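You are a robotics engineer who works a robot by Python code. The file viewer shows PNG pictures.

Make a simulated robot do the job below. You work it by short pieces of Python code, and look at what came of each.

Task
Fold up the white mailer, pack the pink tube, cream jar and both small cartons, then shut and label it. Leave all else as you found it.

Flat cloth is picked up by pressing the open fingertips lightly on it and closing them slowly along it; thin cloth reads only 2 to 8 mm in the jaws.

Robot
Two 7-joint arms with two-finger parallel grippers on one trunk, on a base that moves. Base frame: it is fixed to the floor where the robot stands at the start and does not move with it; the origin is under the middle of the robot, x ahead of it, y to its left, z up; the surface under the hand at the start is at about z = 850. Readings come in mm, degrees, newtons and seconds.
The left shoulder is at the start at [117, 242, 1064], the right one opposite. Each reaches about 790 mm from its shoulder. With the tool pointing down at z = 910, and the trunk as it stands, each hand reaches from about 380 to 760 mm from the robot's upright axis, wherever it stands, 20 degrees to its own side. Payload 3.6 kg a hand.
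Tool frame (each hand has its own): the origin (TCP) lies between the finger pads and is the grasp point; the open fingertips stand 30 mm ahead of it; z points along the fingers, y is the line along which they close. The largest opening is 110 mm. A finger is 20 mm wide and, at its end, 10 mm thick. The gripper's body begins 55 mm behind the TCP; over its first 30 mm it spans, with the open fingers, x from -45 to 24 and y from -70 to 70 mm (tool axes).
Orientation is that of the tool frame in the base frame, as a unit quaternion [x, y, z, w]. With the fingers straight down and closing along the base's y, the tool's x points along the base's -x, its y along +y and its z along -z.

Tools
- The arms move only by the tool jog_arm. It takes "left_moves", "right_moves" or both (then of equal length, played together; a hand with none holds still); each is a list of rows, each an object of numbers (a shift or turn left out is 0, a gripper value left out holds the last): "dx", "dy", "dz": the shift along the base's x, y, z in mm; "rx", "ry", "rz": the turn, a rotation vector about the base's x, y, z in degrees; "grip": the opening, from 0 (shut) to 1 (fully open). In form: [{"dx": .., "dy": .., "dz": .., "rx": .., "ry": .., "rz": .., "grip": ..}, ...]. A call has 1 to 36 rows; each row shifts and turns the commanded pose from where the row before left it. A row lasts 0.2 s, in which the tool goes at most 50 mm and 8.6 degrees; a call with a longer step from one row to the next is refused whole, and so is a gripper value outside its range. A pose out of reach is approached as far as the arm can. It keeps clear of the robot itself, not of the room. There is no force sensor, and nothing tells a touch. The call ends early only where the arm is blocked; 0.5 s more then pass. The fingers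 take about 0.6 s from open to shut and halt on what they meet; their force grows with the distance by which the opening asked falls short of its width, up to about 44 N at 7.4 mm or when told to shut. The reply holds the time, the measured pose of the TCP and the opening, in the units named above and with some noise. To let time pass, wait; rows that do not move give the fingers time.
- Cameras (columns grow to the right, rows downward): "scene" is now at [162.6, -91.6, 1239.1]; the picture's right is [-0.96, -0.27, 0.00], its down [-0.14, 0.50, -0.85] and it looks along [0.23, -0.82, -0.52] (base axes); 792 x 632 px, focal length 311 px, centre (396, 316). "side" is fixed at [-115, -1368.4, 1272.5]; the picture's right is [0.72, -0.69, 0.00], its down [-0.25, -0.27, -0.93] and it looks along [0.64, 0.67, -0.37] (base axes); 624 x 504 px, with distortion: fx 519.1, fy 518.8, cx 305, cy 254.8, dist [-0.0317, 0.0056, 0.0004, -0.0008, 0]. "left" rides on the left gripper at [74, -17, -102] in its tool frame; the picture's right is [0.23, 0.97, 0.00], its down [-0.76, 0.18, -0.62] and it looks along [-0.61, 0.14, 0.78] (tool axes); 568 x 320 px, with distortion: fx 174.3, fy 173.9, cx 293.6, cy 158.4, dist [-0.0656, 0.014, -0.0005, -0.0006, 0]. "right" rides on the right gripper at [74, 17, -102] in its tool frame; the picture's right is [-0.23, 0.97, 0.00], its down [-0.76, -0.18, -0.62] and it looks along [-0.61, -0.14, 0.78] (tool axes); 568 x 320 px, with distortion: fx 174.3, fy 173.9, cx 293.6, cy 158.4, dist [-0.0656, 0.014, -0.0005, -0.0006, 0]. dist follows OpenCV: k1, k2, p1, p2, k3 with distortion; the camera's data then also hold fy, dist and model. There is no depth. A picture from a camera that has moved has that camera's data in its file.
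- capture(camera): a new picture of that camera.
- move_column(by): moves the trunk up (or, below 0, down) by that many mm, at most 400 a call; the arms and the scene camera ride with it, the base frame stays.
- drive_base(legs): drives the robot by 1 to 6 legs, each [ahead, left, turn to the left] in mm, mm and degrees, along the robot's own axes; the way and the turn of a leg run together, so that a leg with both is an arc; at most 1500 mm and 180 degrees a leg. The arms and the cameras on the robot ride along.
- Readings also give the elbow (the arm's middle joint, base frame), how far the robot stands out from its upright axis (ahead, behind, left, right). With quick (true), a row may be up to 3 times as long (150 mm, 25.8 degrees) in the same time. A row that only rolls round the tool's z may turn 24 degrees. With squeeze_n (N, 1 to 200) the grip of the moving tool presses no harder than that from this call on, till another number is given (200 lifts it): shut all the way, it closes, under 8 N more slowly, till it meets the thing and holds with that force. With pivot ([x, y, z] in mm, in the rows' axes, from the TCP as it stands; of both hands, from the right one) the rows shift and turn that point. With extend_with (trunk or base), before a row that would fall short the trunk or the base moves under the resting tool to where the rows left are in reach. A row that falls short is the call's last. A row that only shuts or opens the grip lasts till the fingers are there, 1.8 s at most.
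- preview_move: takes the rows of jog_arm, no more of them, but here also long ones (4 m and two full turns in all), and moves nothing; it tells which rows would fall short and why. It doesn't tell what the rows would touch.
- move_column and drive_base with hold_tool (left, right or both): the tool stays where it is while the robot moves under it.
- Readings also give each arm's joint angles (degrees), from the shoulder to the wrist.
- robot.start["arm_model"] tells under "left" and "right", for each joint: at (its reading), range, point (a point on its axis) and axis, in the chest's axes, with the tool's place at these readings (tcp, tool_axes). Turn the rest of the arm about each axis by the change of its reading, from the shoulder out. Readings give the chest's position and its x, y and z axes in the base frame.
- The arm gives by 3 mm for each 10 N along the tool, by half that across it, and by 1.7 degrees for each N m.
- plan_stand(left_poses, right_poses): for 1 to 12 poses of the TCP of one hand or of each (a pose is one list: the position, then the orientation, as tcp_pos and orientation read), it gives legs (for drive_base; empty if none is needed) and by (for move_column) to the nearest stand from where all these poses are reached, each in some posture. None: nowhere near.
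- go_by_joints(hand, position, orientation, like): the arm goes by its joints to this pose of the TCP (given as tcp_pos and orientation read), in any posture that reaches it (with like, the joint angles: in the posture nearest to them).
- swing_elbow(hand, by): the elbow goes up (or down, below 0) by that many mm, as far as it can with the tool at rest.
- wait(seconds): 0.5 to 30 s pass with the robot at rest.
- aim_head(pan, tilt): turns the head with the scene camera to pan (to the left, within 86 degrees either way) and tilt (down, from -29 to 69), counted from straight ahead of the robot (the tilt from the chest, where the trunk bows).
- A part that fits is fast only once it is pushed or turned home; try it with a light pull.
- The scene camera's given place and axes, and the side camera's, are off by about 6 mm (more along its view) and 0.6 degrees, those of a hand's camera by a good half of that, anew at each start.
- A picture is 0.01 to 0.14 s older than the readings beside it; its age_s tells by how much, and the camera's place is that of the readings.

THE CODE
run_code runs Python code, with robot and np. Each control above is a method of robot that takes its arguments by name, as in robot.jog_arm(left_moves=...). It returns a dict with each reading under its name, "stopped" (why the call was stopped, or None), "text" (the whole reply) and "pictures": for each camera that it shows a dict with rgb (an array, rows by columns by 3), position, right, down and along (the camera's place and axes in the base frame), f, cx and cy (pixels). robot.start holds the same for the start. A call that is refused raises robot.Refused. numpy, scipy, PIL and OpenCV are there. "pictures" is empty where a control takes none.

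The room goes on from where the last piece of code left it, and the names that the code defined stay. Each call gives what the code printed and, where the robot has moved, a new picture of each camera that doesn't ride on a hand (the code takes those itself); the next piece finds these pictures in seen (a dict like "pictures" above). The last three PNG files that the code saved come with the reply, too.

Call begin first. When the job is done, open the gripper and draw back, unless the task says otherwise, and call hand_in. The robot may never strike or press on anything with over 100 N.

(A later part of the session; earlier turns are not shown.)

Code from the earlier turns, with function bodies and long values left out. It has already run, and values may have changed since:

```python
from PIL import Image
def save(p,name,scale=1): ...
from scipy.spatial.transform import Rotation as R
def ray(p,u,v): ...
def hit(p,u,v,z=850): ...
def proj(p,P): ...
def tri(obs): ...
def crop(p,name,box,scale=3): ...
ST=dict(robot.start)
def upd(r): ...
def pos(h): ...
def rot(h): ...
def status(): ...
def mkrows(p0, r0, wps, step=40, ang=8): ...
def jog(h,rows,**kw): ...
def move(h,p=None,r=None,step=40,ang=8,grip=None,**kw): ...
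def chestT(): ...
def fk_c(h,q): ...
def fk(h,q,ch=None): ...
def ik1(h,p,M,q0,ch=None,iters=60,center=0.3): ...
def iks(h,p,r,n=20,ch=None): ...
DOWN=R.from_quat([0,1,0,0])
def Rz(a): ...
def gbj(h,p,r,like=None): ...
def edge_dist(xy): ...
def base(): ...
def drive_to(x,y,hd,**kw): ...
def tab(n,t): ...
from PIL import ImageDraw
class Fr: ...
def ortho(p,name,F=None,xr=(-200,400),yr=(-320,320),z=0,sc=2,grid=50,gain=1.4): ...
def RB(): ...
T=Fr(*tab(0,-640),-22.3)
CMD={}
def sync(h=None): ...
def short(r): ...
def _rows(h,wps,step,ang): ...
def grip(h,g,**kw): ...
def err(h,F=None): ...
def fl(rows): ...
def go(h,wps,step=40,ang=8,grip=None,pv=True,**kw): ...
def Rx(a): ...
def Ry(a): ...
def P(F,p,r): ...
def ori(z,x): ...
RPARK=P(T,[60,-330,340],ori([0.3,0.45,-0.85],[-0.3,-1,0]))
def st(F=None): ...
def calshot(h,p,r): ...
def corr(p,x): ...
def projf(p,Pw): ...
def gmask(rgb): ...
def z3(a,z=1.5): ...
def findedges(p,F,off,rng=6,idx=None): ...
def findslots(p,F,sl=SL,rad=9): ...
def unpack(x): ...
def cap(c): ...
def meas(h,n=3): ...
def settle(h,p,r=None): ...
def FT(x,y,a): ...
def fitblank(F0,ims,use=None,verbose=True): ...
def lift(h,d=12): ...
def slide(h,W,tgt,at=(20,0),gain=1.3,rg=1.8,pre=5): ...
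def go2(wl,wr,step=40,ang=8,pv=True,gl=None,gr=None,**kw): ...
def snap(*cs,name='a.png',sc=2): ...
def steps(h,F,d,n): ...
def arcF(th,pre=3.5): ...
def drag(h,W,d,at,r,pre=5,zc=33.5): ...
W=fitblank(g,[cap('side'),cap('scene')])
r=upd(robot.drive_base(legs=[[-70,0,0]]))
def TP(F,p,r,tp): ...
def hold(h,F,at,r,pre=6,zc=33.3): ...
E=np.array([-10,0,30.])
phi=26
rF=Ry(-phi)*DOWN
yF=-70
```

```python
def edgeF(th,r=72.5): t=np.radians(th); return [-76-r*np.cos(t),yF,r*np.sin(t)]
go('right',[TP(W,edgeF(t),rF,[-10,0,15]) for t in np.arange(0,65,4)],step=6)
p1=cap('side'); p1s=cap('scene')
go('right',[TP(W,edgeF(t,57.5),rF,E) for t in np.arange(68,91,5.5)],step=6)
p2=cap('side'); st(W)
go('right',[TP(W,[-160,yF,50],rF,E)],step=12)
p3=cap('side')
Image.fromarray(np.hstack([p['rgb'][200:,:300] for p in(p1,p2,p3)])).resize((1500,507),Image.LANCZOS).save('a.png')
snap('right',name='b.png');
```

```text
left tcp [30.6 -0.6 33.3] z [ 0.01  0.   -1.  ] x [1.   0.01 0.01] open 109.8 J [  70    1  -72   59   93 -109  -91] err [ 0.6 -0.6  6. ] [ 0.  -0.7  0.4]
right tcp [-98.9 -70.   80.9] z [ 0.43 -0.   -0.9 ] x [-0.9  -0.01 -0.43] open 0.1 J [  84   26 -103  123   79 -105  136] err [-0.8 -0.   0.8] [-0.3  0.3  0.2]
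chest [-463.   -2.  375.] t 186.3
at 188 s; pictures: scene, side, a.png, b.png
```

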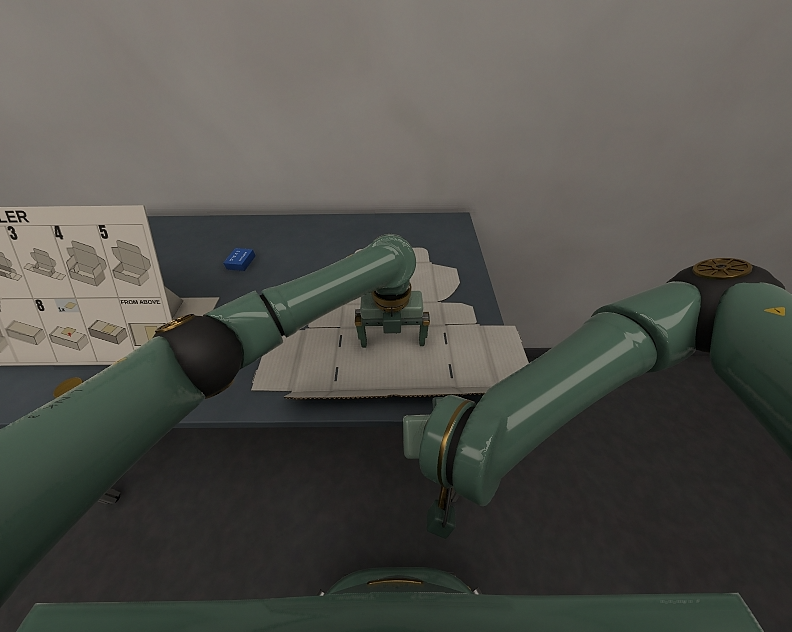

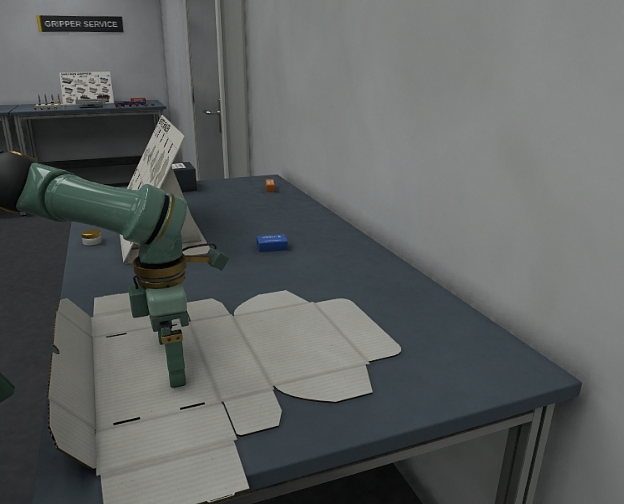

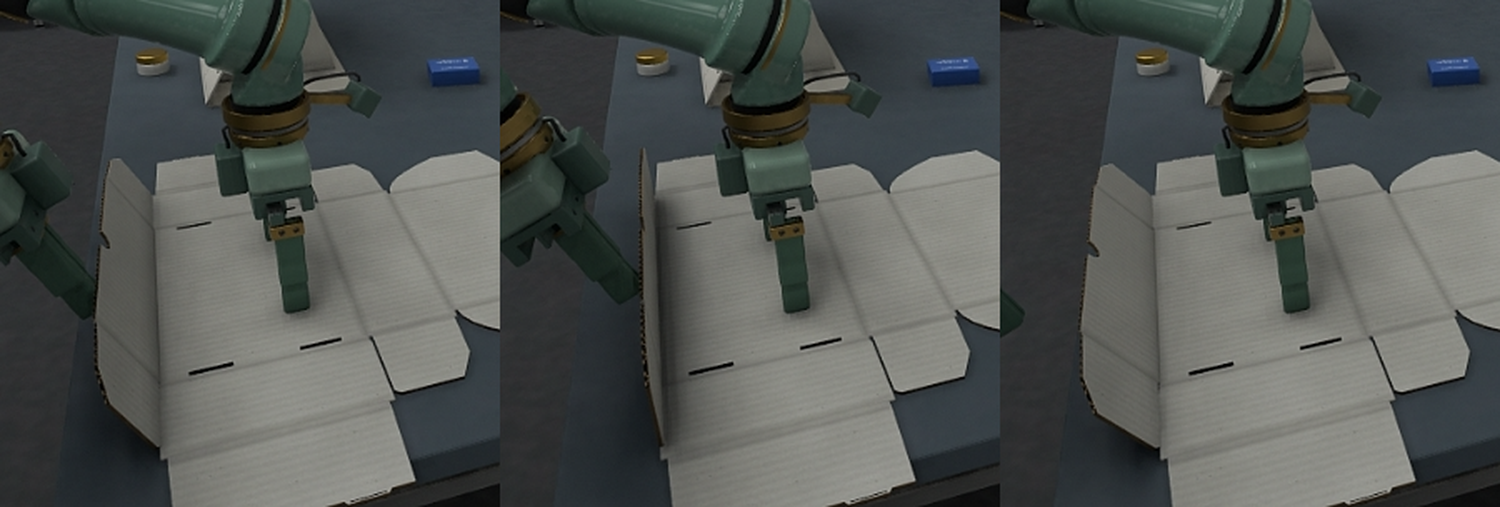

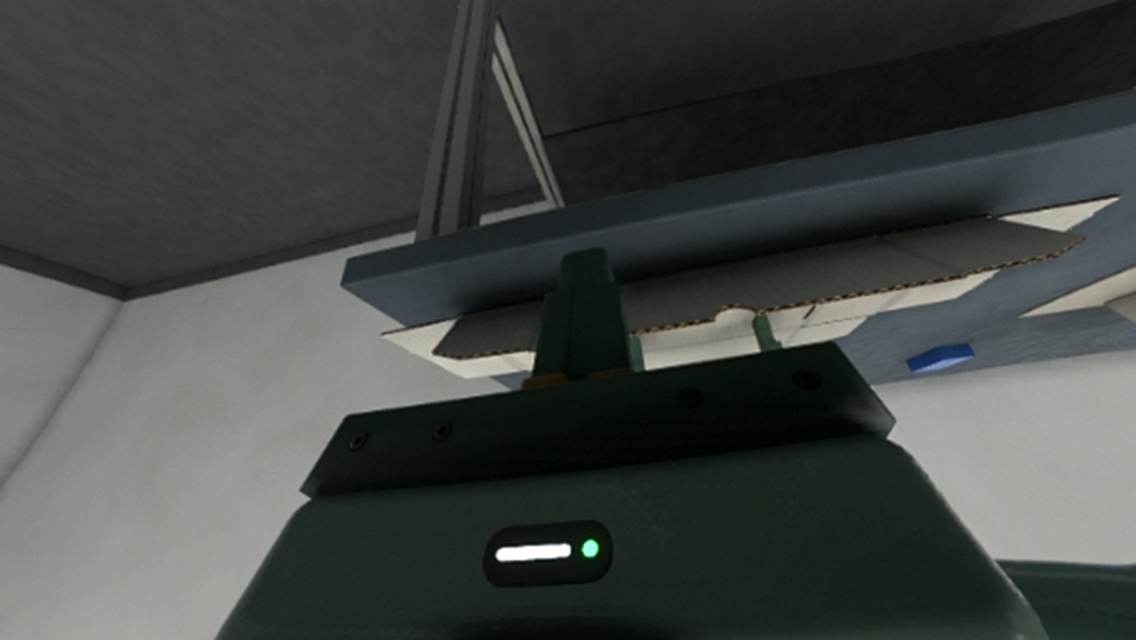

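```python
# hinged model in the blank's frame; each panel: parent, hinge point, hinge axis (positive = fold up/in), outline
def mirror(poly): return [(x,-y) for x,y in poly]
PAN={}
PAN['base']=(None,None,None,[(-76,-116),(-76,116),(76,116),(76,-116)])
PAN['F']=('base',(-76,0),(0,1),[(-76,-114),(-149,-114),(-149,-10),(-139,0),(-149,10),(-149,114),(-76,114)])
PAN['B']=('base',(76,0),(0,-1),[(76,-114),(149,-114),(149,114),(76,114)])
ear=[(79,114),(79,187),(131,187),(143.5,161),(147,114)]
PAN['BL']=('B',(0,114),(1,0),ear); PAN['BR']=('B',(0,-114),(-1,0),mirror(ear))
earf=[(-x,y) for x,y in ear]
PAN['FL']=('F',(0,114),(1,0),earf); PAN['FR']=('F',(0,-114),(-1,0),mirror(earf))
so=[(-77,117),(-77,191),(77,191),(77,117)]; sp=[(-73,191),(-73,197),(73,197),(73,191)]
si=[(-73,197),(-71,268),(-54,268),(-54,271),(-27,271),(-27,268),(27,268),(27,271),(54,271),(54,268),(71,268),(73,197)]
for s,k,m in((1,'L',lambda p:p),(-1,'R',mirror)):
    PAN['S'+k]=('base',(0,117*s),(s,0),m(so)); PAN['P'+k]=('S'+k,(0,191*s),(s,0),m(sp)); PAN['I'+k]=('P'+k,(0,197*s),(s,0),m(si))
PAN['lid']=('B',(149,0),(0,-1),[(149,-107),(297,-107),(297,107),(149,107)])
du=[(151,107),(157,126),(170,143),(213,171),(268,171),(290,107)]
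PAN['DL']=('lid',(0,107),(1,0),du); PAN['DR']=('lid',(0,-107),(-1,0),mirror(du))
PAN['tuck']=('lid',(297,0),(0,-1),[(297,-102),(348,-102),(360,-96),(365,-84),(365,84),(360,96),(348,102),(297,102)])
ANG={k:0. for k in PAN}
def ppt(k,xy,A=None,z=0):
    A=A or ANG; p=np.atleast_2d(np.array(xy,float)); p=np.c_[p[:,:2],np.full(len(p),float(z))]
    while PAN[k][0]:
        par,hp,ax,_=PAN[k]; h=np.array([*hp,0.]); p=R.from_rotvec(np.array([*ax,0.])*A[k],degrees=True).apply(p-h)+h; k=par
    return p+[0,0,1.2]
def overlay(p,name,F=None,A=None,box=None,sc=2,gain=1.3,keys=None):
    F=F or W; im=Image.fromarray(np.clip(p['rgb']*float(gain),0,255).astype('uint8'))
    box=box or (0,0,im.width,im.height); im=im.crop(box); im=im.resize((int(im.width*sc),int(im.height*sc)),Image.LANCZOS); D=ImageDraw.Draw(im)
    for k in (keys or PAN):
        q=np.array(PAN[k][3]+PAN[k][3][:1],float); q=np.vstack([np.linspace(a,b,5) for a,b in zip(q[:-1],q[1:])])
        Pw=F.w(ppt(k,q,A))
        if ((Pw-p['position'])@p['along']).min()<10: continue
        uv=(projf(p,Pw)+0.5-box[:2])*sc; D.line([tuple(u) for u in uv],fill=(255,0,0),width=1)
    if name: im.save(name)
    return im
def angle_from(p,uv,k,xy,var=None,F=None,rng=(-30,200)):
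    F=F or W; var=var or k; best=[]
    for a in np.arange(*rng,0.5):
        A=dict(ANG);A[var]=a; best.append((np.linalg.norm(projf(p,F.w(ppt(k,xy,A)))[0]-uv),a))
    return min(best)[::-1]
ps=cap('side'); W=fitblank(W,[ps,cap('scene')],use=lambda q:q[0]>-76)
for p,uv in((p1,(102/5*3,200+399/5*3)),(p2,(147/5*3,200+383/5*3)),(p3,(92/5*3,200+412/5*3))): print(angle_from(p,uv,'FR',(-131,-187),'F'))
ANG['F']=52; overlay(ps,'a.png',box=(0,230,440,504),sc=3)
```

```text
blank at T [122.8  -2.8] 0.28 [(69, 3), (39, 4)] med 0.25
(np.float64(61.5), np.float64(3.7782719298103675))
(np.float64(89.0), np.float64(1.5664488520810957))
(np.float64(52.0), np.float64(1.441780047184276))
at 188 s; pictures: a.png
```

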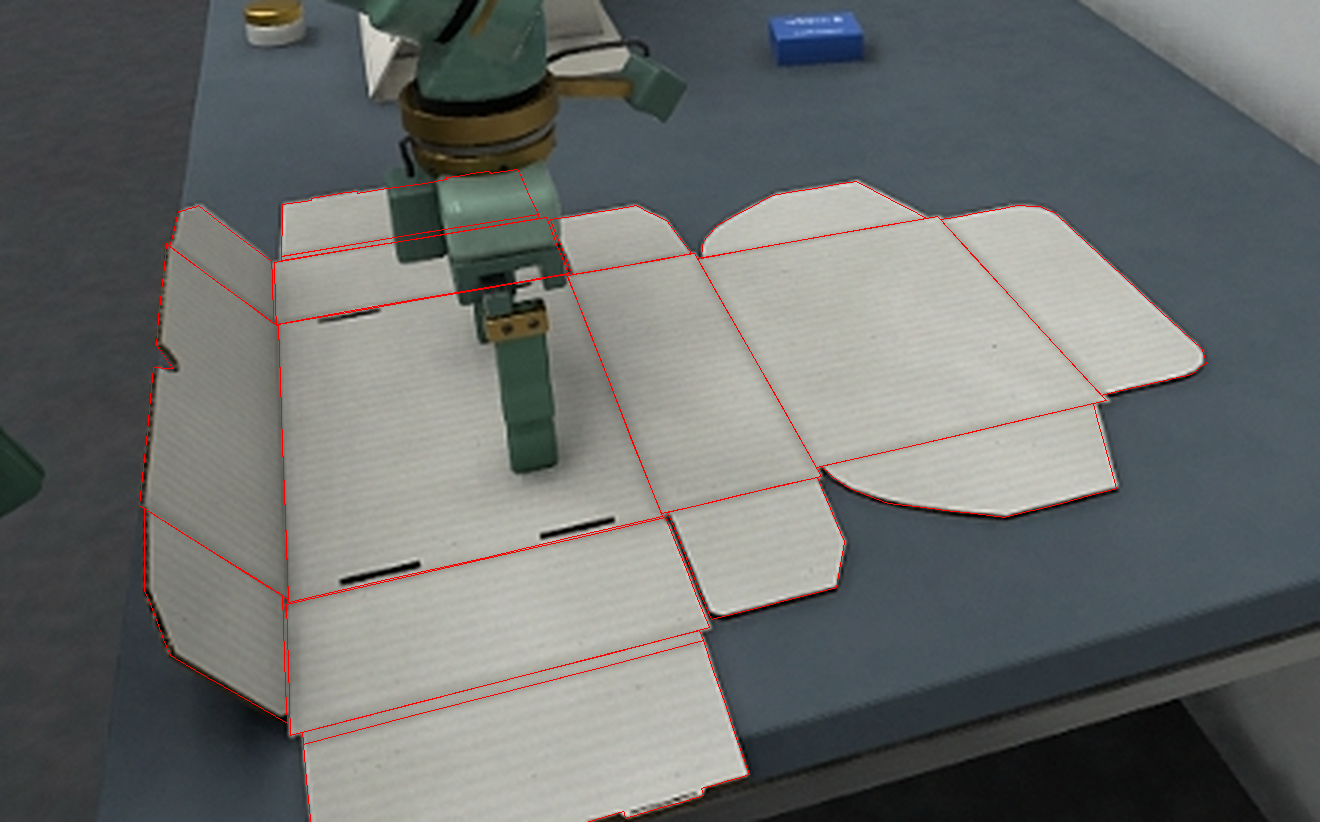

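```python
go('right',[TP(W,edgeF(45,57.5),rF,E)],step=15)
go('right',[TP(W,edgeF(t,57.5),rF,E) for t in np.arange(55,131,7.5)],step=10)
p1=cap('side')
go('right',[TP(W,edgeF(t,57.5),rF,E) for t in np.arange(120,49,-10)],step=12)
p2=cap('side'); upd(robot.wait(seconds=10)); p3=cap('side')
o=[]
for p,a in((p1,130),(p2,90),(p3,90)):
    ANG['F']=a; o.append(np.array(overlay(p,None,box=(20,260,200,504),sc=2.8,keys=['F','FL','FR'])))
Image.fromarray(np.hstack(o)).save('a.png')
```

```text
at 204 s; pictures: scene, side, a.png
```

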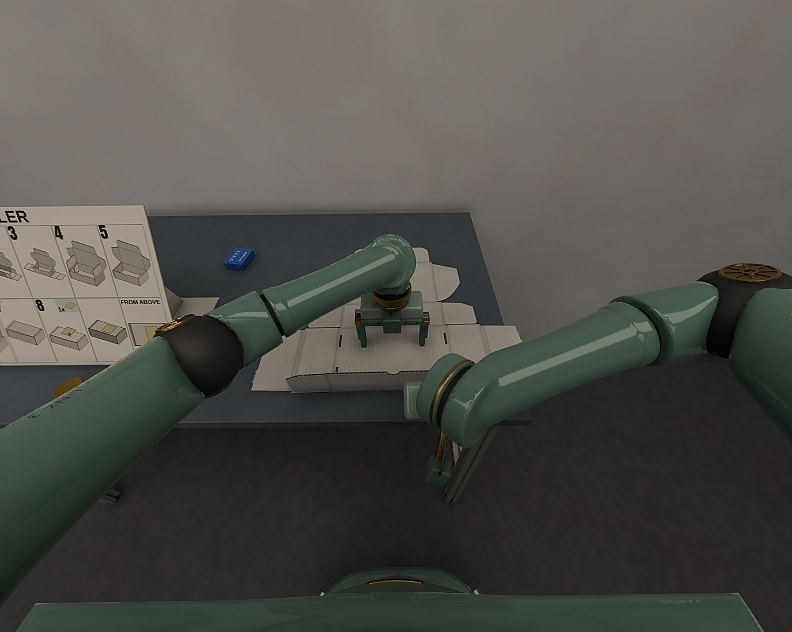

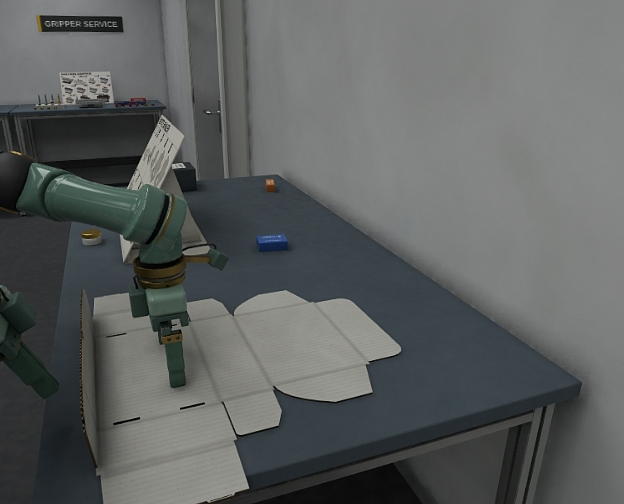

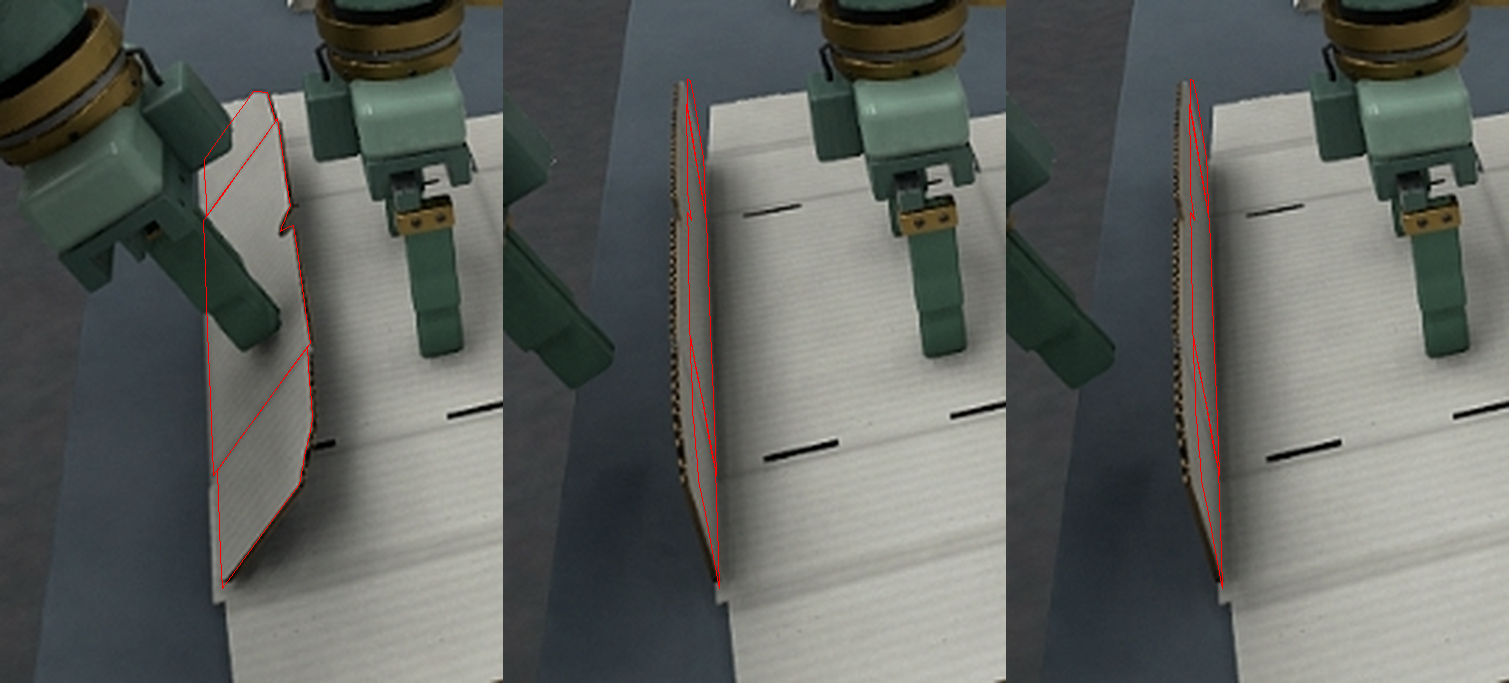

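```python
go('right',[TP(W,edgeF(t,57.5),rF,E) for t in np.arange(70,141,7)],step=10)
p1=cap('side')
go('right',[TP(W,edgeF(t,57.5),rF,E) for t in np.arange(130,59,-10)],step=12)
go('right',[TP(W,[-140,-100,100],rF,E),P(W,[-100,-300,160],DOWN)])
p2=cap('side')
o=[]
for p,a in((p1,140),(p2,91)):
    ANG['F']=a; o.append(np.array(overlay(p,None,box=(20,260,200,504),sc=3.5,keys=['F','FL','FR'])))
Image.fromarray(np.hstack(o)).save('a.png')
```

```text
at 212 s; pictures: scene, side, a.png
```

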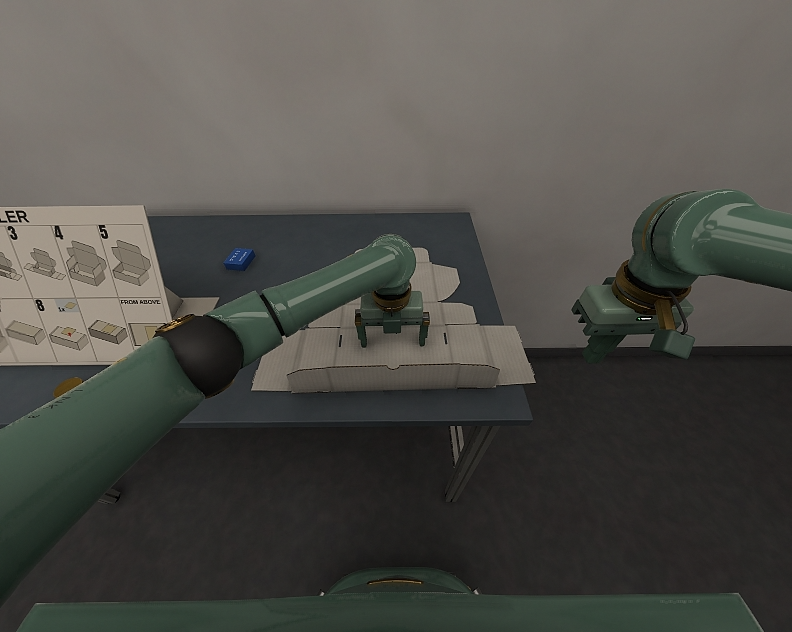

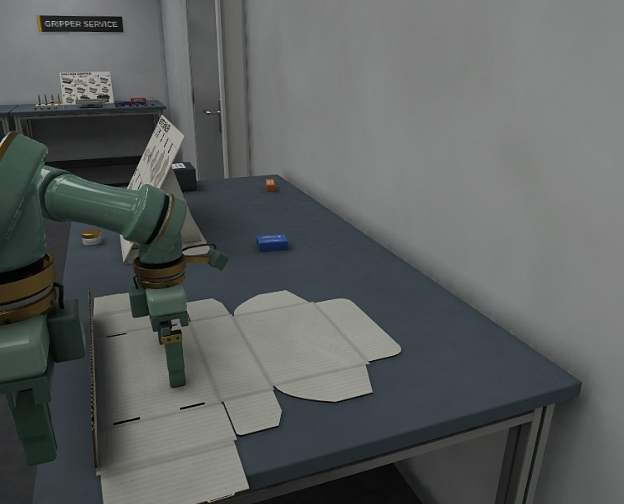

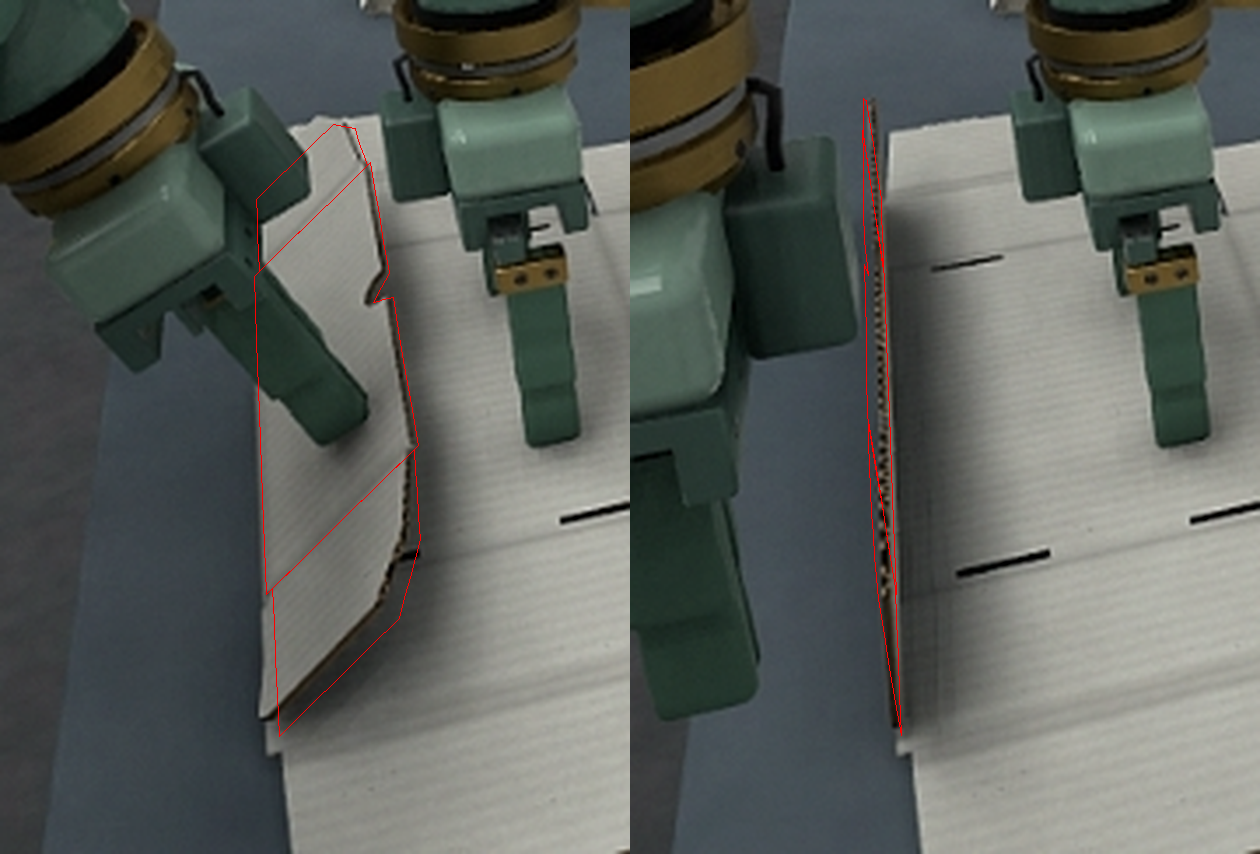

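```python
ANG['F']=92
b=base(); print(RB().l(ST['chest position']),ST['chest axes'])
CH_Z=[1069,1225,1318]; CH_X=[97.7,41,21]; CH_P=[15.8,np.degrees(np.arcsin(-ST['chest axes'][0][2])),3.3]
def chest_for(xT,yT,hdT,z):
    F=FT(xT,yT,hdT); c=F.w([np.interp(z,CH_Z,CH_X),0,z-850]); return c,(F.R*Ry(np.interp(z,CH_Z,CH_P))).as_matrix()
def track(h,poses,q0,ch=None,verbose=False):
    q=np.array(q0,float); worst=999; out=[]
    for i,(p,r) in enumerate(poses):
        q,ep,er,mg,el=ik1(h,np.array(p),r.as_matrix(),q,ch,iters=60 if i==0 else 22)
        if ep>3 or er>1.5: mg=-ep-er
        worst=min(worst,mg); out.append(q)
        if verbose: print(q.round(),round(mg),T.l(el).round())
    return worst,out
def earpose(F,th,gam,side=1,r0=48,ytip=-156):
    t=np.radians(th); er=np.array([np.cos(t),0,np.sin(t)]); g=np.radians(gam)
    z=-np.cos(g)*er+np.sin(g)*np.array([0,1,0]); r=ori(z,side*er)
    nrm_=np.array([-np.sin(t),0,np.cos(t)])
    return TP(F,np.array([76,ytip,2.3])+r0*er-1.15*nrm_,r,[0,0,30])
import time
t0=time.time()
for (bx,by,ba),(rx,ry,ra,cz) in[((130,-60,-30),(-270,-60,0,1170)),((130,-60,-30),(-270,-150,0,1120)),((140,-60,-45),(-290,-60,0,1170)),((120,-100,0),(-260,-200,10,1100)),((120,-75,-15),(-260,-120,0,1120))]:
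    F=FT(bx,by,ba); ch=chest_for(rx,ry,ra,cz)
    for side in(1,-1):
        ps=[earpose(F,t,62,side) for t in np.arange(0,145,12)]
        res_=[]
        for q,mg,el in iks('right',*ps[0],8,ch):
            w,o=track('right',ps,q,ch); res_.append((round(w),q.round().astype(int).tolist(),o[-1].round().astype(int).tolist()))
        print((bx,by,ba),(rx,ry,ra,cz),side,sorted(res_)[::-1][:2])
print(time.time()-t0)
```

```text
[ 45.86709277  -2.55925787 375.8       ] [[0.9181, -0.3792, -0.1151], [0.3817, 0.9243, 0.0001], [0.1063, -0.044, 0.9934]]
(130, -60, -30) (-270, -60, 0, 1170) 1 [(0, [65, 59, -101, 80, -15, 80, -71], [-33, 25, -1, 142, -135, 32, -103]), (0, [47, 58, -74, 80, -30, 80, -60], [-33, 25, -1, 142, -135, 32, -103])]
(130, -60, -30) (-270, -60, 0, 1170) -1 [(0, [56, 59, -89, 80, -22, 80, 115], [-33, 19, 2, 142, -132, 39, 68]), (0, [16, 25, 3, 80, 153, -116, 36], [-33, 20, 1, 142, 66, -37, -91])]
(130, -60, -30) (-270, -150, 0, 1120) 1 [(-102, [20, 40, -24, 101, -71, 74, -21], [-31, -1, -15, 144, -164, 54, -113]), (-103, [63, 60, -90, 101, -13, 55, -55], [-31, -1, -15, 144, -164, 54, -113])]
(130, -60, -30) (-270, -150, 0, 1120) -1 [(-110, [14, 20, -2, 101, 139, -99, 41], [-15, 34, -33, 144, 2, -45, -28]), (-112, [69, 59, -97, 101, -8, 55, 121], [35, 56, -85, 144, -21, -68, 32])]
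(140, -60, -45) (-290, -60, 0, 1170) 1 [(-59, [90, 57, -147, 97, 26, 75, -103], [28, 61, -91, 144, -35, -79, -126]), (-59, [34, 67, -70, 96, -10, 59, -67], [28, 61, -91, 144, -35, -79, -126])]
(140, -60, -45) (-290, -60, 0, 1170) -1 [(-59, [47, 68, -87, 97, -1, 60, 106], [15, 60, -77, 144, -37, -72, 48]), (-61, [0, 20, 11, 96, 141, -98, 30], [-37, 16, -14, 144, 8, -26, -52])]
(120, -100, 0) (-260, -200, 10, 1100) 1 [(1, [71, 46, -83, 71, -43, 98, -53], [2, 69, -22, 143, -130, 16, -64]), (1, [57, 42, -56, 71, -63, 104, -45], [2, 69, -21, 143, -130, 16, -65])]
(120, -100, 0) (-260, -200, 10, 1100) -1 [(1, [77, 46, -92, 71, -37, 97, 123], [-2, 65, -16, 143, -124, 20, 105]), (-59, [91, 43, -118, 71, -141, -98, -9], [23, 78, -47, 144, -164, 10, -172])]
(120, -75, -15) (-260, -120, 0, 1120) 1 [(-23, [66, 50, -84, 79, -37, 87, -53], [-14, 48, -10, 144, -137, 32, -82]), (-23, [44, 43, -46, 79, -65, 96, -39], [-15, 47, -10, 144, -136, 32, -83])]
(120, -75, -15) (-260, -120, 0, 1120) -1 [(-21, [32, 25, -13, 79, 159, -119, 44], [-17, 32, -2, 144, 75, -49, -78]), (-23, [72, 50, -93, 79, -30, 86, 123], [-16, 41, -7, 144, -133, 39, 88])]
10.539025783538818
at 212 s; pictures: none, as the robot has not moved
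```

```python
CH_X[1]=45
for (bx,by,ba),(rx,ry,ra,cz) in[((130,-60,-30),(-320,0,0,1225)),((130,-60,-30),(-300,0,0,1190)),((140,-60,-45),(-385,0,0,1225)),((140,-60,-40),(-340,0,0,1225)),((120,-75,-15),(-280,0,0,1200))]:
    F=FT(bx,by,ba); ch=chest_for(rx,ry,ra,cz)
    for side in(1,-1):
        ps=[earpose(F,t,62,side) for t in np.arange(0,145,12)]
        res_=[]
        for q,mg,el in iks('right',*ps[0],8,ch):
            w,o=track('right',ps,q,ch); res_.append((round(w),q.round().astype(int).tolist(),o[-1].round().astype(int).tolist()))
        print((bx,by,ba),(rx,ry,ra,cz),side,sorted(res_)[::-1][:3])
```

```text
(130, -60, -30) (-320, 0, 0, 1225) 1 [(21, [48, 33, -59, 23, -70, 126, -81], [13, 72, -61, 122, -76, -27, -100]), (-180, [44, 19, 25, 23, 140, -154, -144], [18, -23, 63, 119, 160, -164, -172])]
(130, -60, -30) (-320, 0, 0, 1225) -1 [(21, [52, 34, -82, 23, -49, 124, 96], [-18, 57, -21, 122, -71, -3, 53]), (-47, [57, 34, -105, 23, -122, -125, -1], [-19, 55, -18, 122, -164, 1, -172]), (-54, [64, 17, 143, 23, 16, -164, 22], [91, -7, 147, 122, 41, -164, -160])]
(130, -60, -30) (-300, 0, 0, 1190) 1 [(11, [49, 51, -73, 56, -41, 102, -68], [-4, 78, -44, 132, -70, -28, -107]), (11, [35, 45, -42, 56, -65, 107, -60], [1, 78, -49, 132, -70, -30, -106]), (-158, [27, 23, 9, 56, 159, -139, -137], [15, -23, 61, 132, 162, -164, -172])]
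(130, -60, -30) (-300, 0, 0, 1190) -1 [(11, [54, 52, -85, 56, -33, 101, 108], [-28, 61, -11, 132, -54, -7, 39]), (3, [27, 27, 2, 56, 161, -132, 37], [-26, 13, 15, 132, 91, -54, -102]), (-53, [67, 51, -110, 56, -134, -103, -17], [-29, 57, -8, 132, -164, 5, -172])]
(140, -60, -45) (-385, 0, 0, 1225) 1 [(18, [44, 45, -71, 47, -30, 91, -67], [38, 64, -89, 124, -39, -56, -113]), (15, [31, 36, -29, 47, -67, 98, -56], [-19, 9, 1, 124, -143, 34, -104]), (-37, [32, 11, 35, 47, 130, -136, -146], [23, 63, -71, 124, -40, -49, -122])]
(140, -60, -45) (-385, 0, 0, 1225) -1 [(18, [50, 46, -85, 47, -19, 92, 108], [28, 63, -76, 124, -40, -51, 61]), (18, [29, 16, 22, 47, 137, -125, 28], [-19, 17, -4, 124, 43, -27, -73]), (-69, [72, 11, 145, 47, 12, -156, 6], [88, -23, 147, 124, 64, -150, -149])]
(140, -60, -40) (-340, 0, 0, 1225) 1 [(16, [43, 47, -71, 49, -34, 96, -69], [32, 69, -86, 126, -50, -50, -110]), (16, [30, 39, -33, 49, -67, 102, -59], [-25, 22, -1, 126, -132, 26, -102]), (-225, [28, 15, 27, 49, 141, -139, -143], [25, -23, 74, 130, 155, -164, -172])]
(140, -60, -40) (-340, 0, 0, 1225) -1 [(16, [49, 47, -84, 49, -24, 96, 106], [19, 68, -71, 126, -51, -44, 65]), (16, [26, 20, 16, 49, 145, -129, 30], [-25, 18, 1, 126, 64, -29, -93]), (-100, [59, 47, -108, 49, -128, -98, -22], [-21, 45, -17, 130, -164, 22, -172])]
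(120, -75, -15) (-280, 0, 0, 1200) 1 []
(120, -75, -15) (-280, 0, 0, 1200) -1 []
at 212 s; pictures: none, as the robot has not moved
```

```python
lift('left',16)
go('left',[P(W,[25,0,130],Rz(-180)*DOWN)])
go('right',[RPARK])
r=upd(robot.drive_base(legs=[[45,0,0]])); short(r); sync(); print(T.l([*base()[:2],850]))
rP=Rz(-90)*DOWN
go('left',[P(W,[-75,45,135],rP)],grip=0.3)
W=fitblank(W,[cap('side'),cap('scene')],use=lambda q:q[0]>-70)
settle('left',*P(W,[-75.5,45,120],rP))
go('left',[P(W,[-75.5,45,62],rP)],step=15)
pl=cap('left'); overlay(pl,'a.png')
st(W)
```

```text
[-339.10185399   -4.38039844    0.        ]
blank at T [122.5  -2.8] 0.28 [(69, 4), (51, 3)] med 0.23
left tcp [-75.7  44.5  63.3] z [-0.   -0.01 -1.  ] x [ 0.01  1.   -0.01] open 32.8 J [  79   22  -93  109  104 -104   31] err [-0.2 -0.5  1.3] [-0.3  0.1 -0.3]
right tcp [ -18.8 -328.   340.6] z [ 0.31  0.44 -0.84] x [-0.16 -0.85 -0.5 ] open 0.1 J [ 99  78 -69 111 140 -98 -10] err [-1.  -0.1 -0.7] [ 0.   0.  -0.1]
chest [-417.    0.  376.] t 223.0
at 223 s; pictures: scene, side, a.png
```

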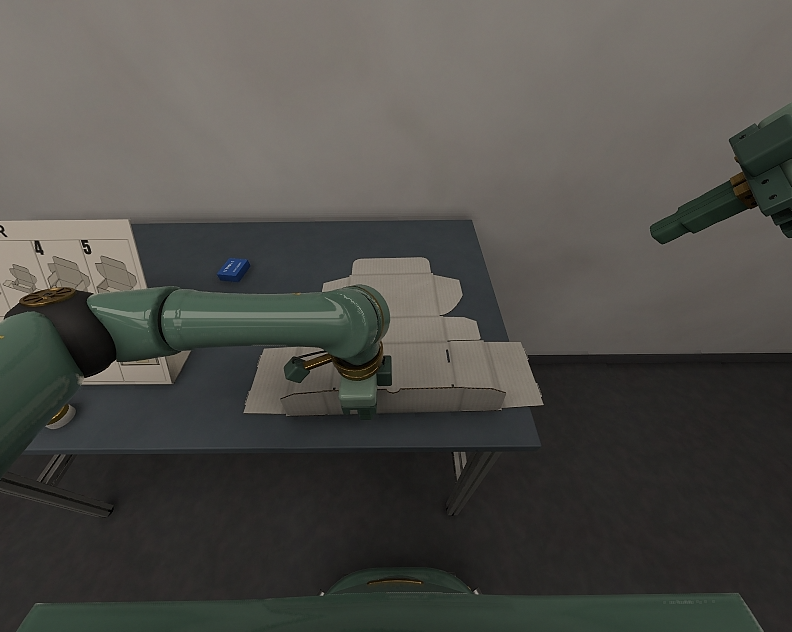

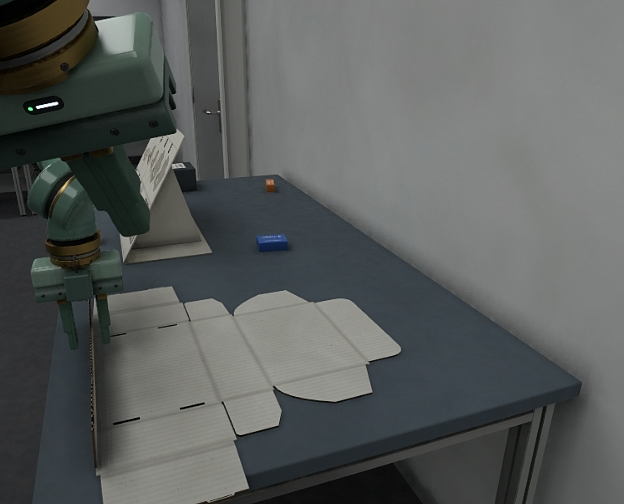

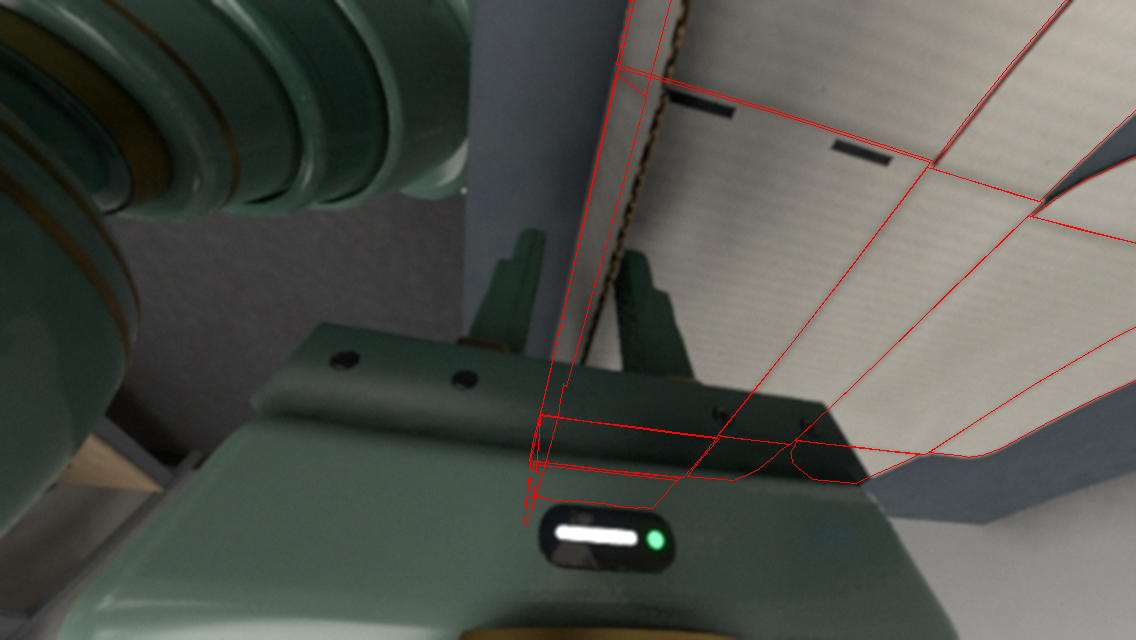

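```python
print(grip('left',0,squeeze_n=25))
def carry(h,F0,F1,dz=0,n=4,**kw):
    p,r=CMD[h]; pl=F0.l(p); rl=F0.R.inv()*r; w=[]
    for t in np.linspace(0,1,n+1)[1:]:
        F=Fr(*(F0.o[:2]*(1-t)+F1.o[:2]*t),F0.a*(1-t)+F1.a*t); w.append(P(F,pl+[0,0,dz],rl))
    go(h,w,**kw)
W2=FT(140,-62,-40)
carry('left',W,W2,step=10,ang=3)
print(ST['left_opening'])
W=fitblank(W2,[cap('side'),cap('scene')],use=lambda q:q[0]>-70)
overlay(cap('scene'),'a.png',box=(200,180,650,520),sc=2.6)
```

```text
2.8
2.7
blank at T [139.9 -60.5] -40.12 [(44, 4), (59, 3)] med 0.26
at 228 s; pictures: scene, side, a.png
```

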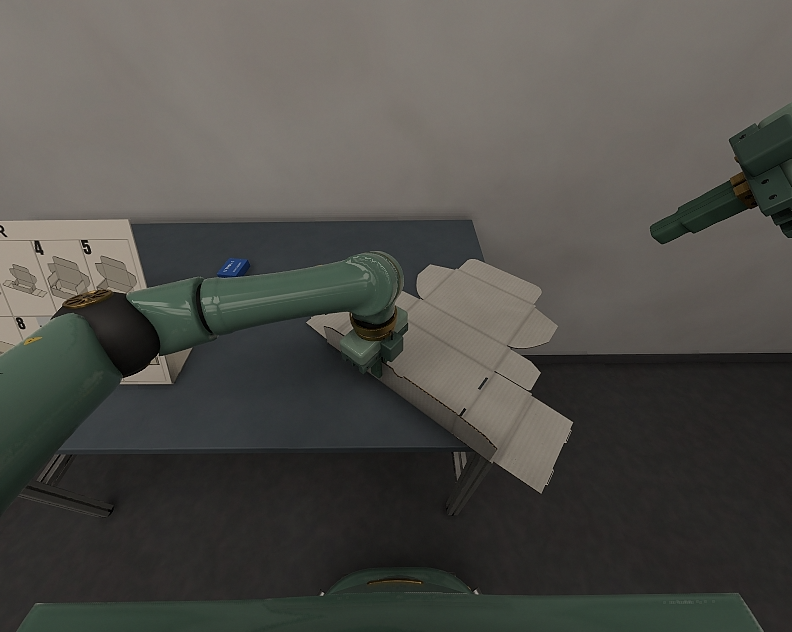

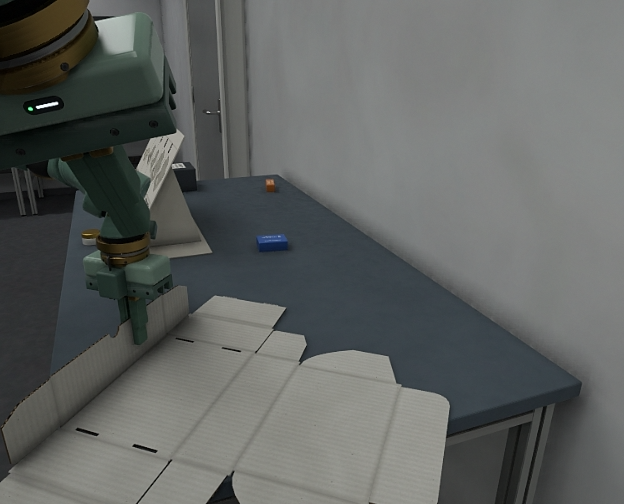

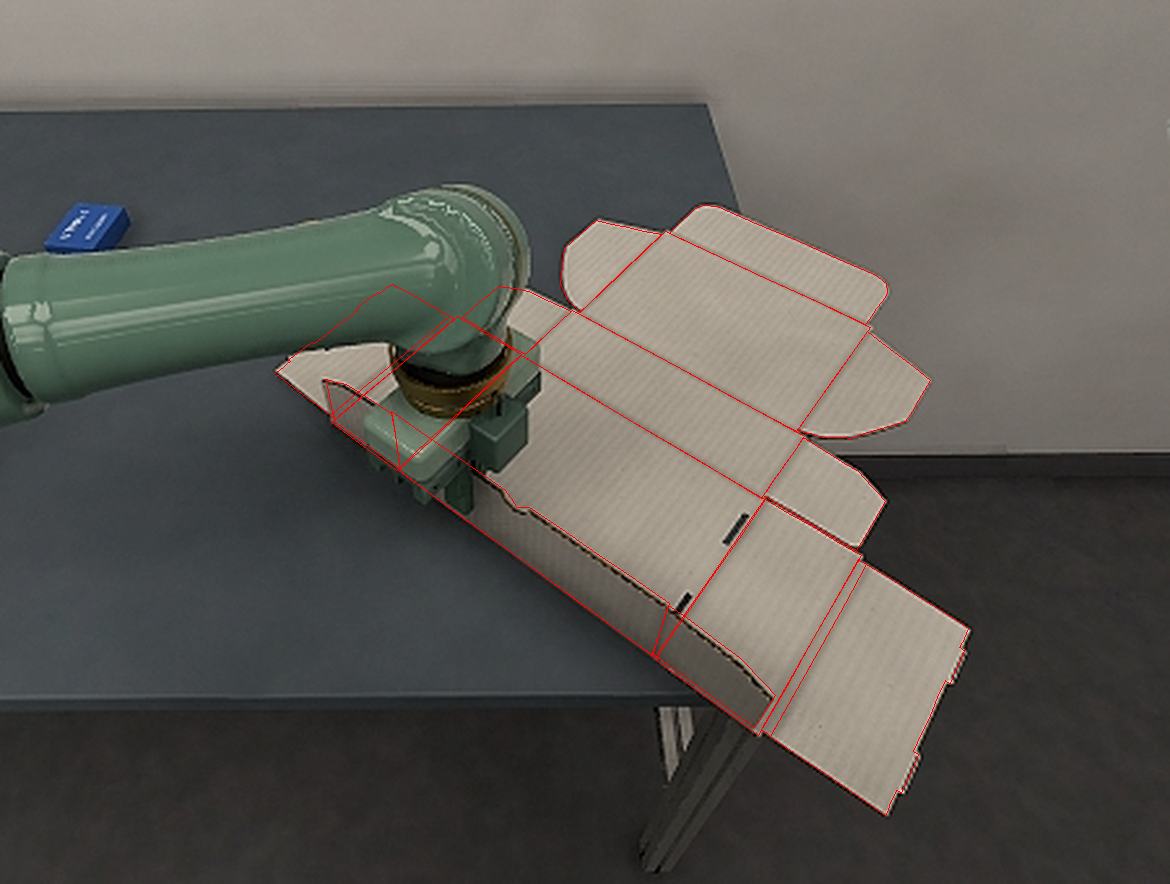

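```python
def back(pr,d,up=0): p,r=pr; return (p-r.apply([0,0,d])+[0,0,up],r)
g0=earpose(W,0,62,1)
pre=back(g0,52,130)
q,ep,er,mg,el=ik1('right',pre[0],pre[1].as_matrix(),[43,47,-71,49,-34,96,-69]); print(q.round(),ep,mg,T.l(pre[0]))
r=gbj('right',*pre,like=q); short(r); sync('right')
grip('right',0.3)
go('right',[back(g0,52)],step=25)
settle('right',*back(g0,50))
ps=[g0]+[earpose(W,t,62,1) for t in np.arange(6,143,6)]
t=robot.preview_move(right_moves=fl(_rows('right',ps,40,8))); print(t['text'])
st(W); overlay(cap('right'),'a.png')
```

```text
[ 42.  67. -60.  75. -32.  88. -53.] 1.1418534512577734e-13 68.93262849078017 [ 116.97389545 -339.89320056  131.15      ]
every row is in reach
left tcp [-75.8  43.9  64. ] z [ 0. -0. -1.] x [ 0.  1. -0.] open 2.7 J [  77   16  -87   93  105 -107  -20] err [-1.2  0.1  2. ] [-0.  -0.1 -0.2]
right tcp [ 162.2 -225.4    2.2] z [-0.47  0.88  0.  ] x [ 0.88  0.47 -0.  ] open 32.9 J [ 41  46 -64  40 -45 108 -73] err [0.6 1.3 1.1] [0.1 0.1 0. ]
chest [-368. -237.  376.] t 235.0
at 235 s; pictures: scene, side, a.png
```

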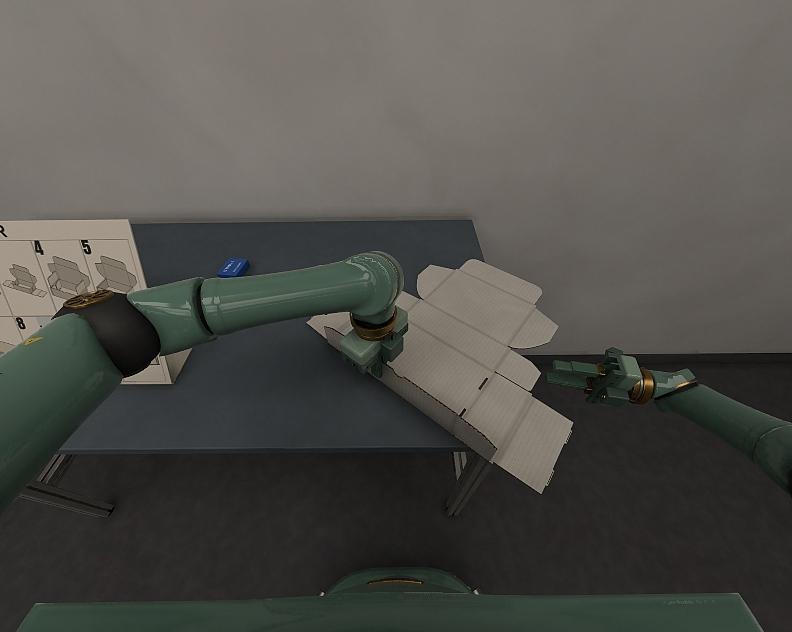

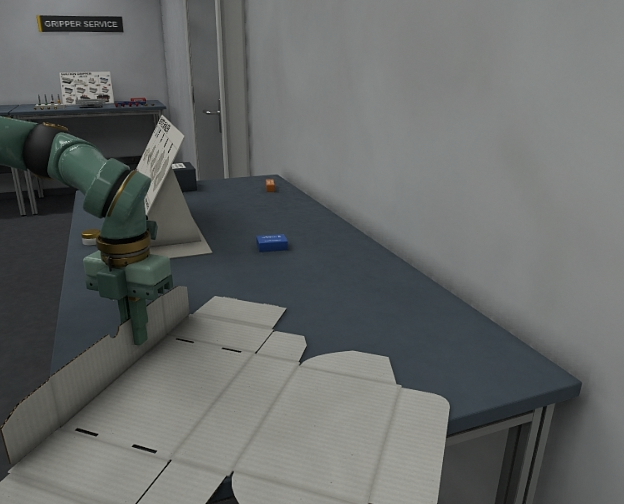

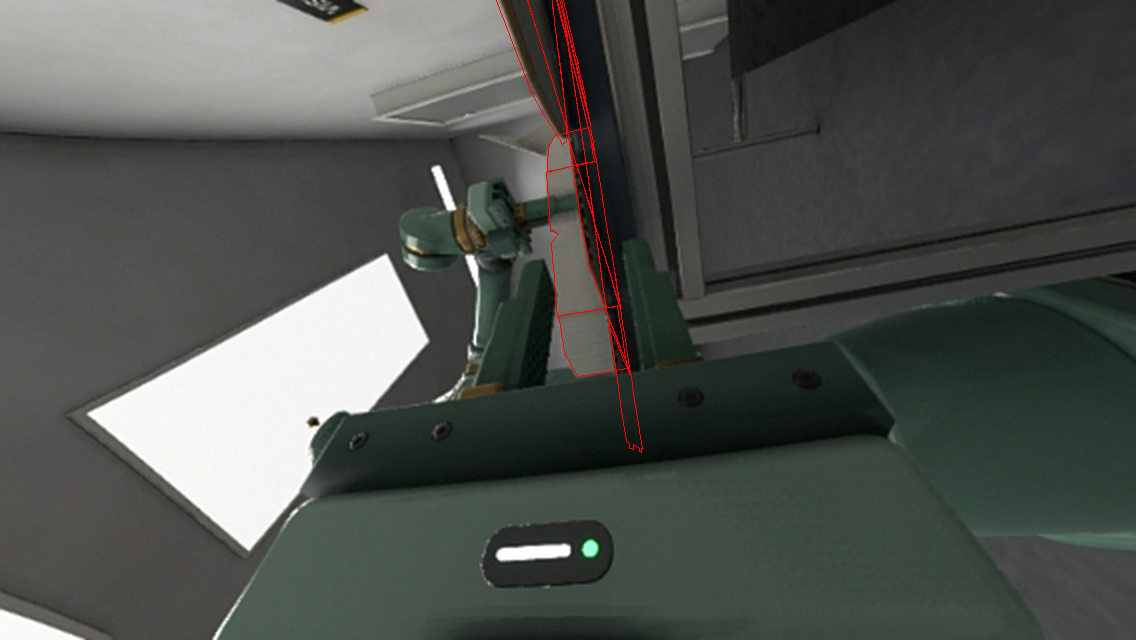

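```python
go('right',[g0],step=8); print(err('right',W))
print(grip('right',0,squeeze_n=200))
grip('left',0.3,squeeze_n=200)
go('left',[P(W,[-76,45,150],rP)],step=25)
go('left',[P(T,[60,250,230],Rz(-110)*Ry(-25)*DOWN)])
go('right',[earpose(W,t,62,1) for t in np.arange(5,61,5)],step=12)
print(ST['right_opening'],err('right',W))
ANG['B']=60; ANG['F']=93.5
overlay(cap('scene'),'a.png',box=(200,150,650,520),sc=2.4); overlay(cap('side'),'b.png',sc=1.8)
```

```text
(array([ 1.9,  1.4, -0.1]), array([0.1, 0.1, 0. ]))
1.9
1.9 (array([1.8, 0.8, 0.2]), array([ 0.3,  0.4, -0.1]))
at 244 s; pictures: scene, side, a.png, b.png
```

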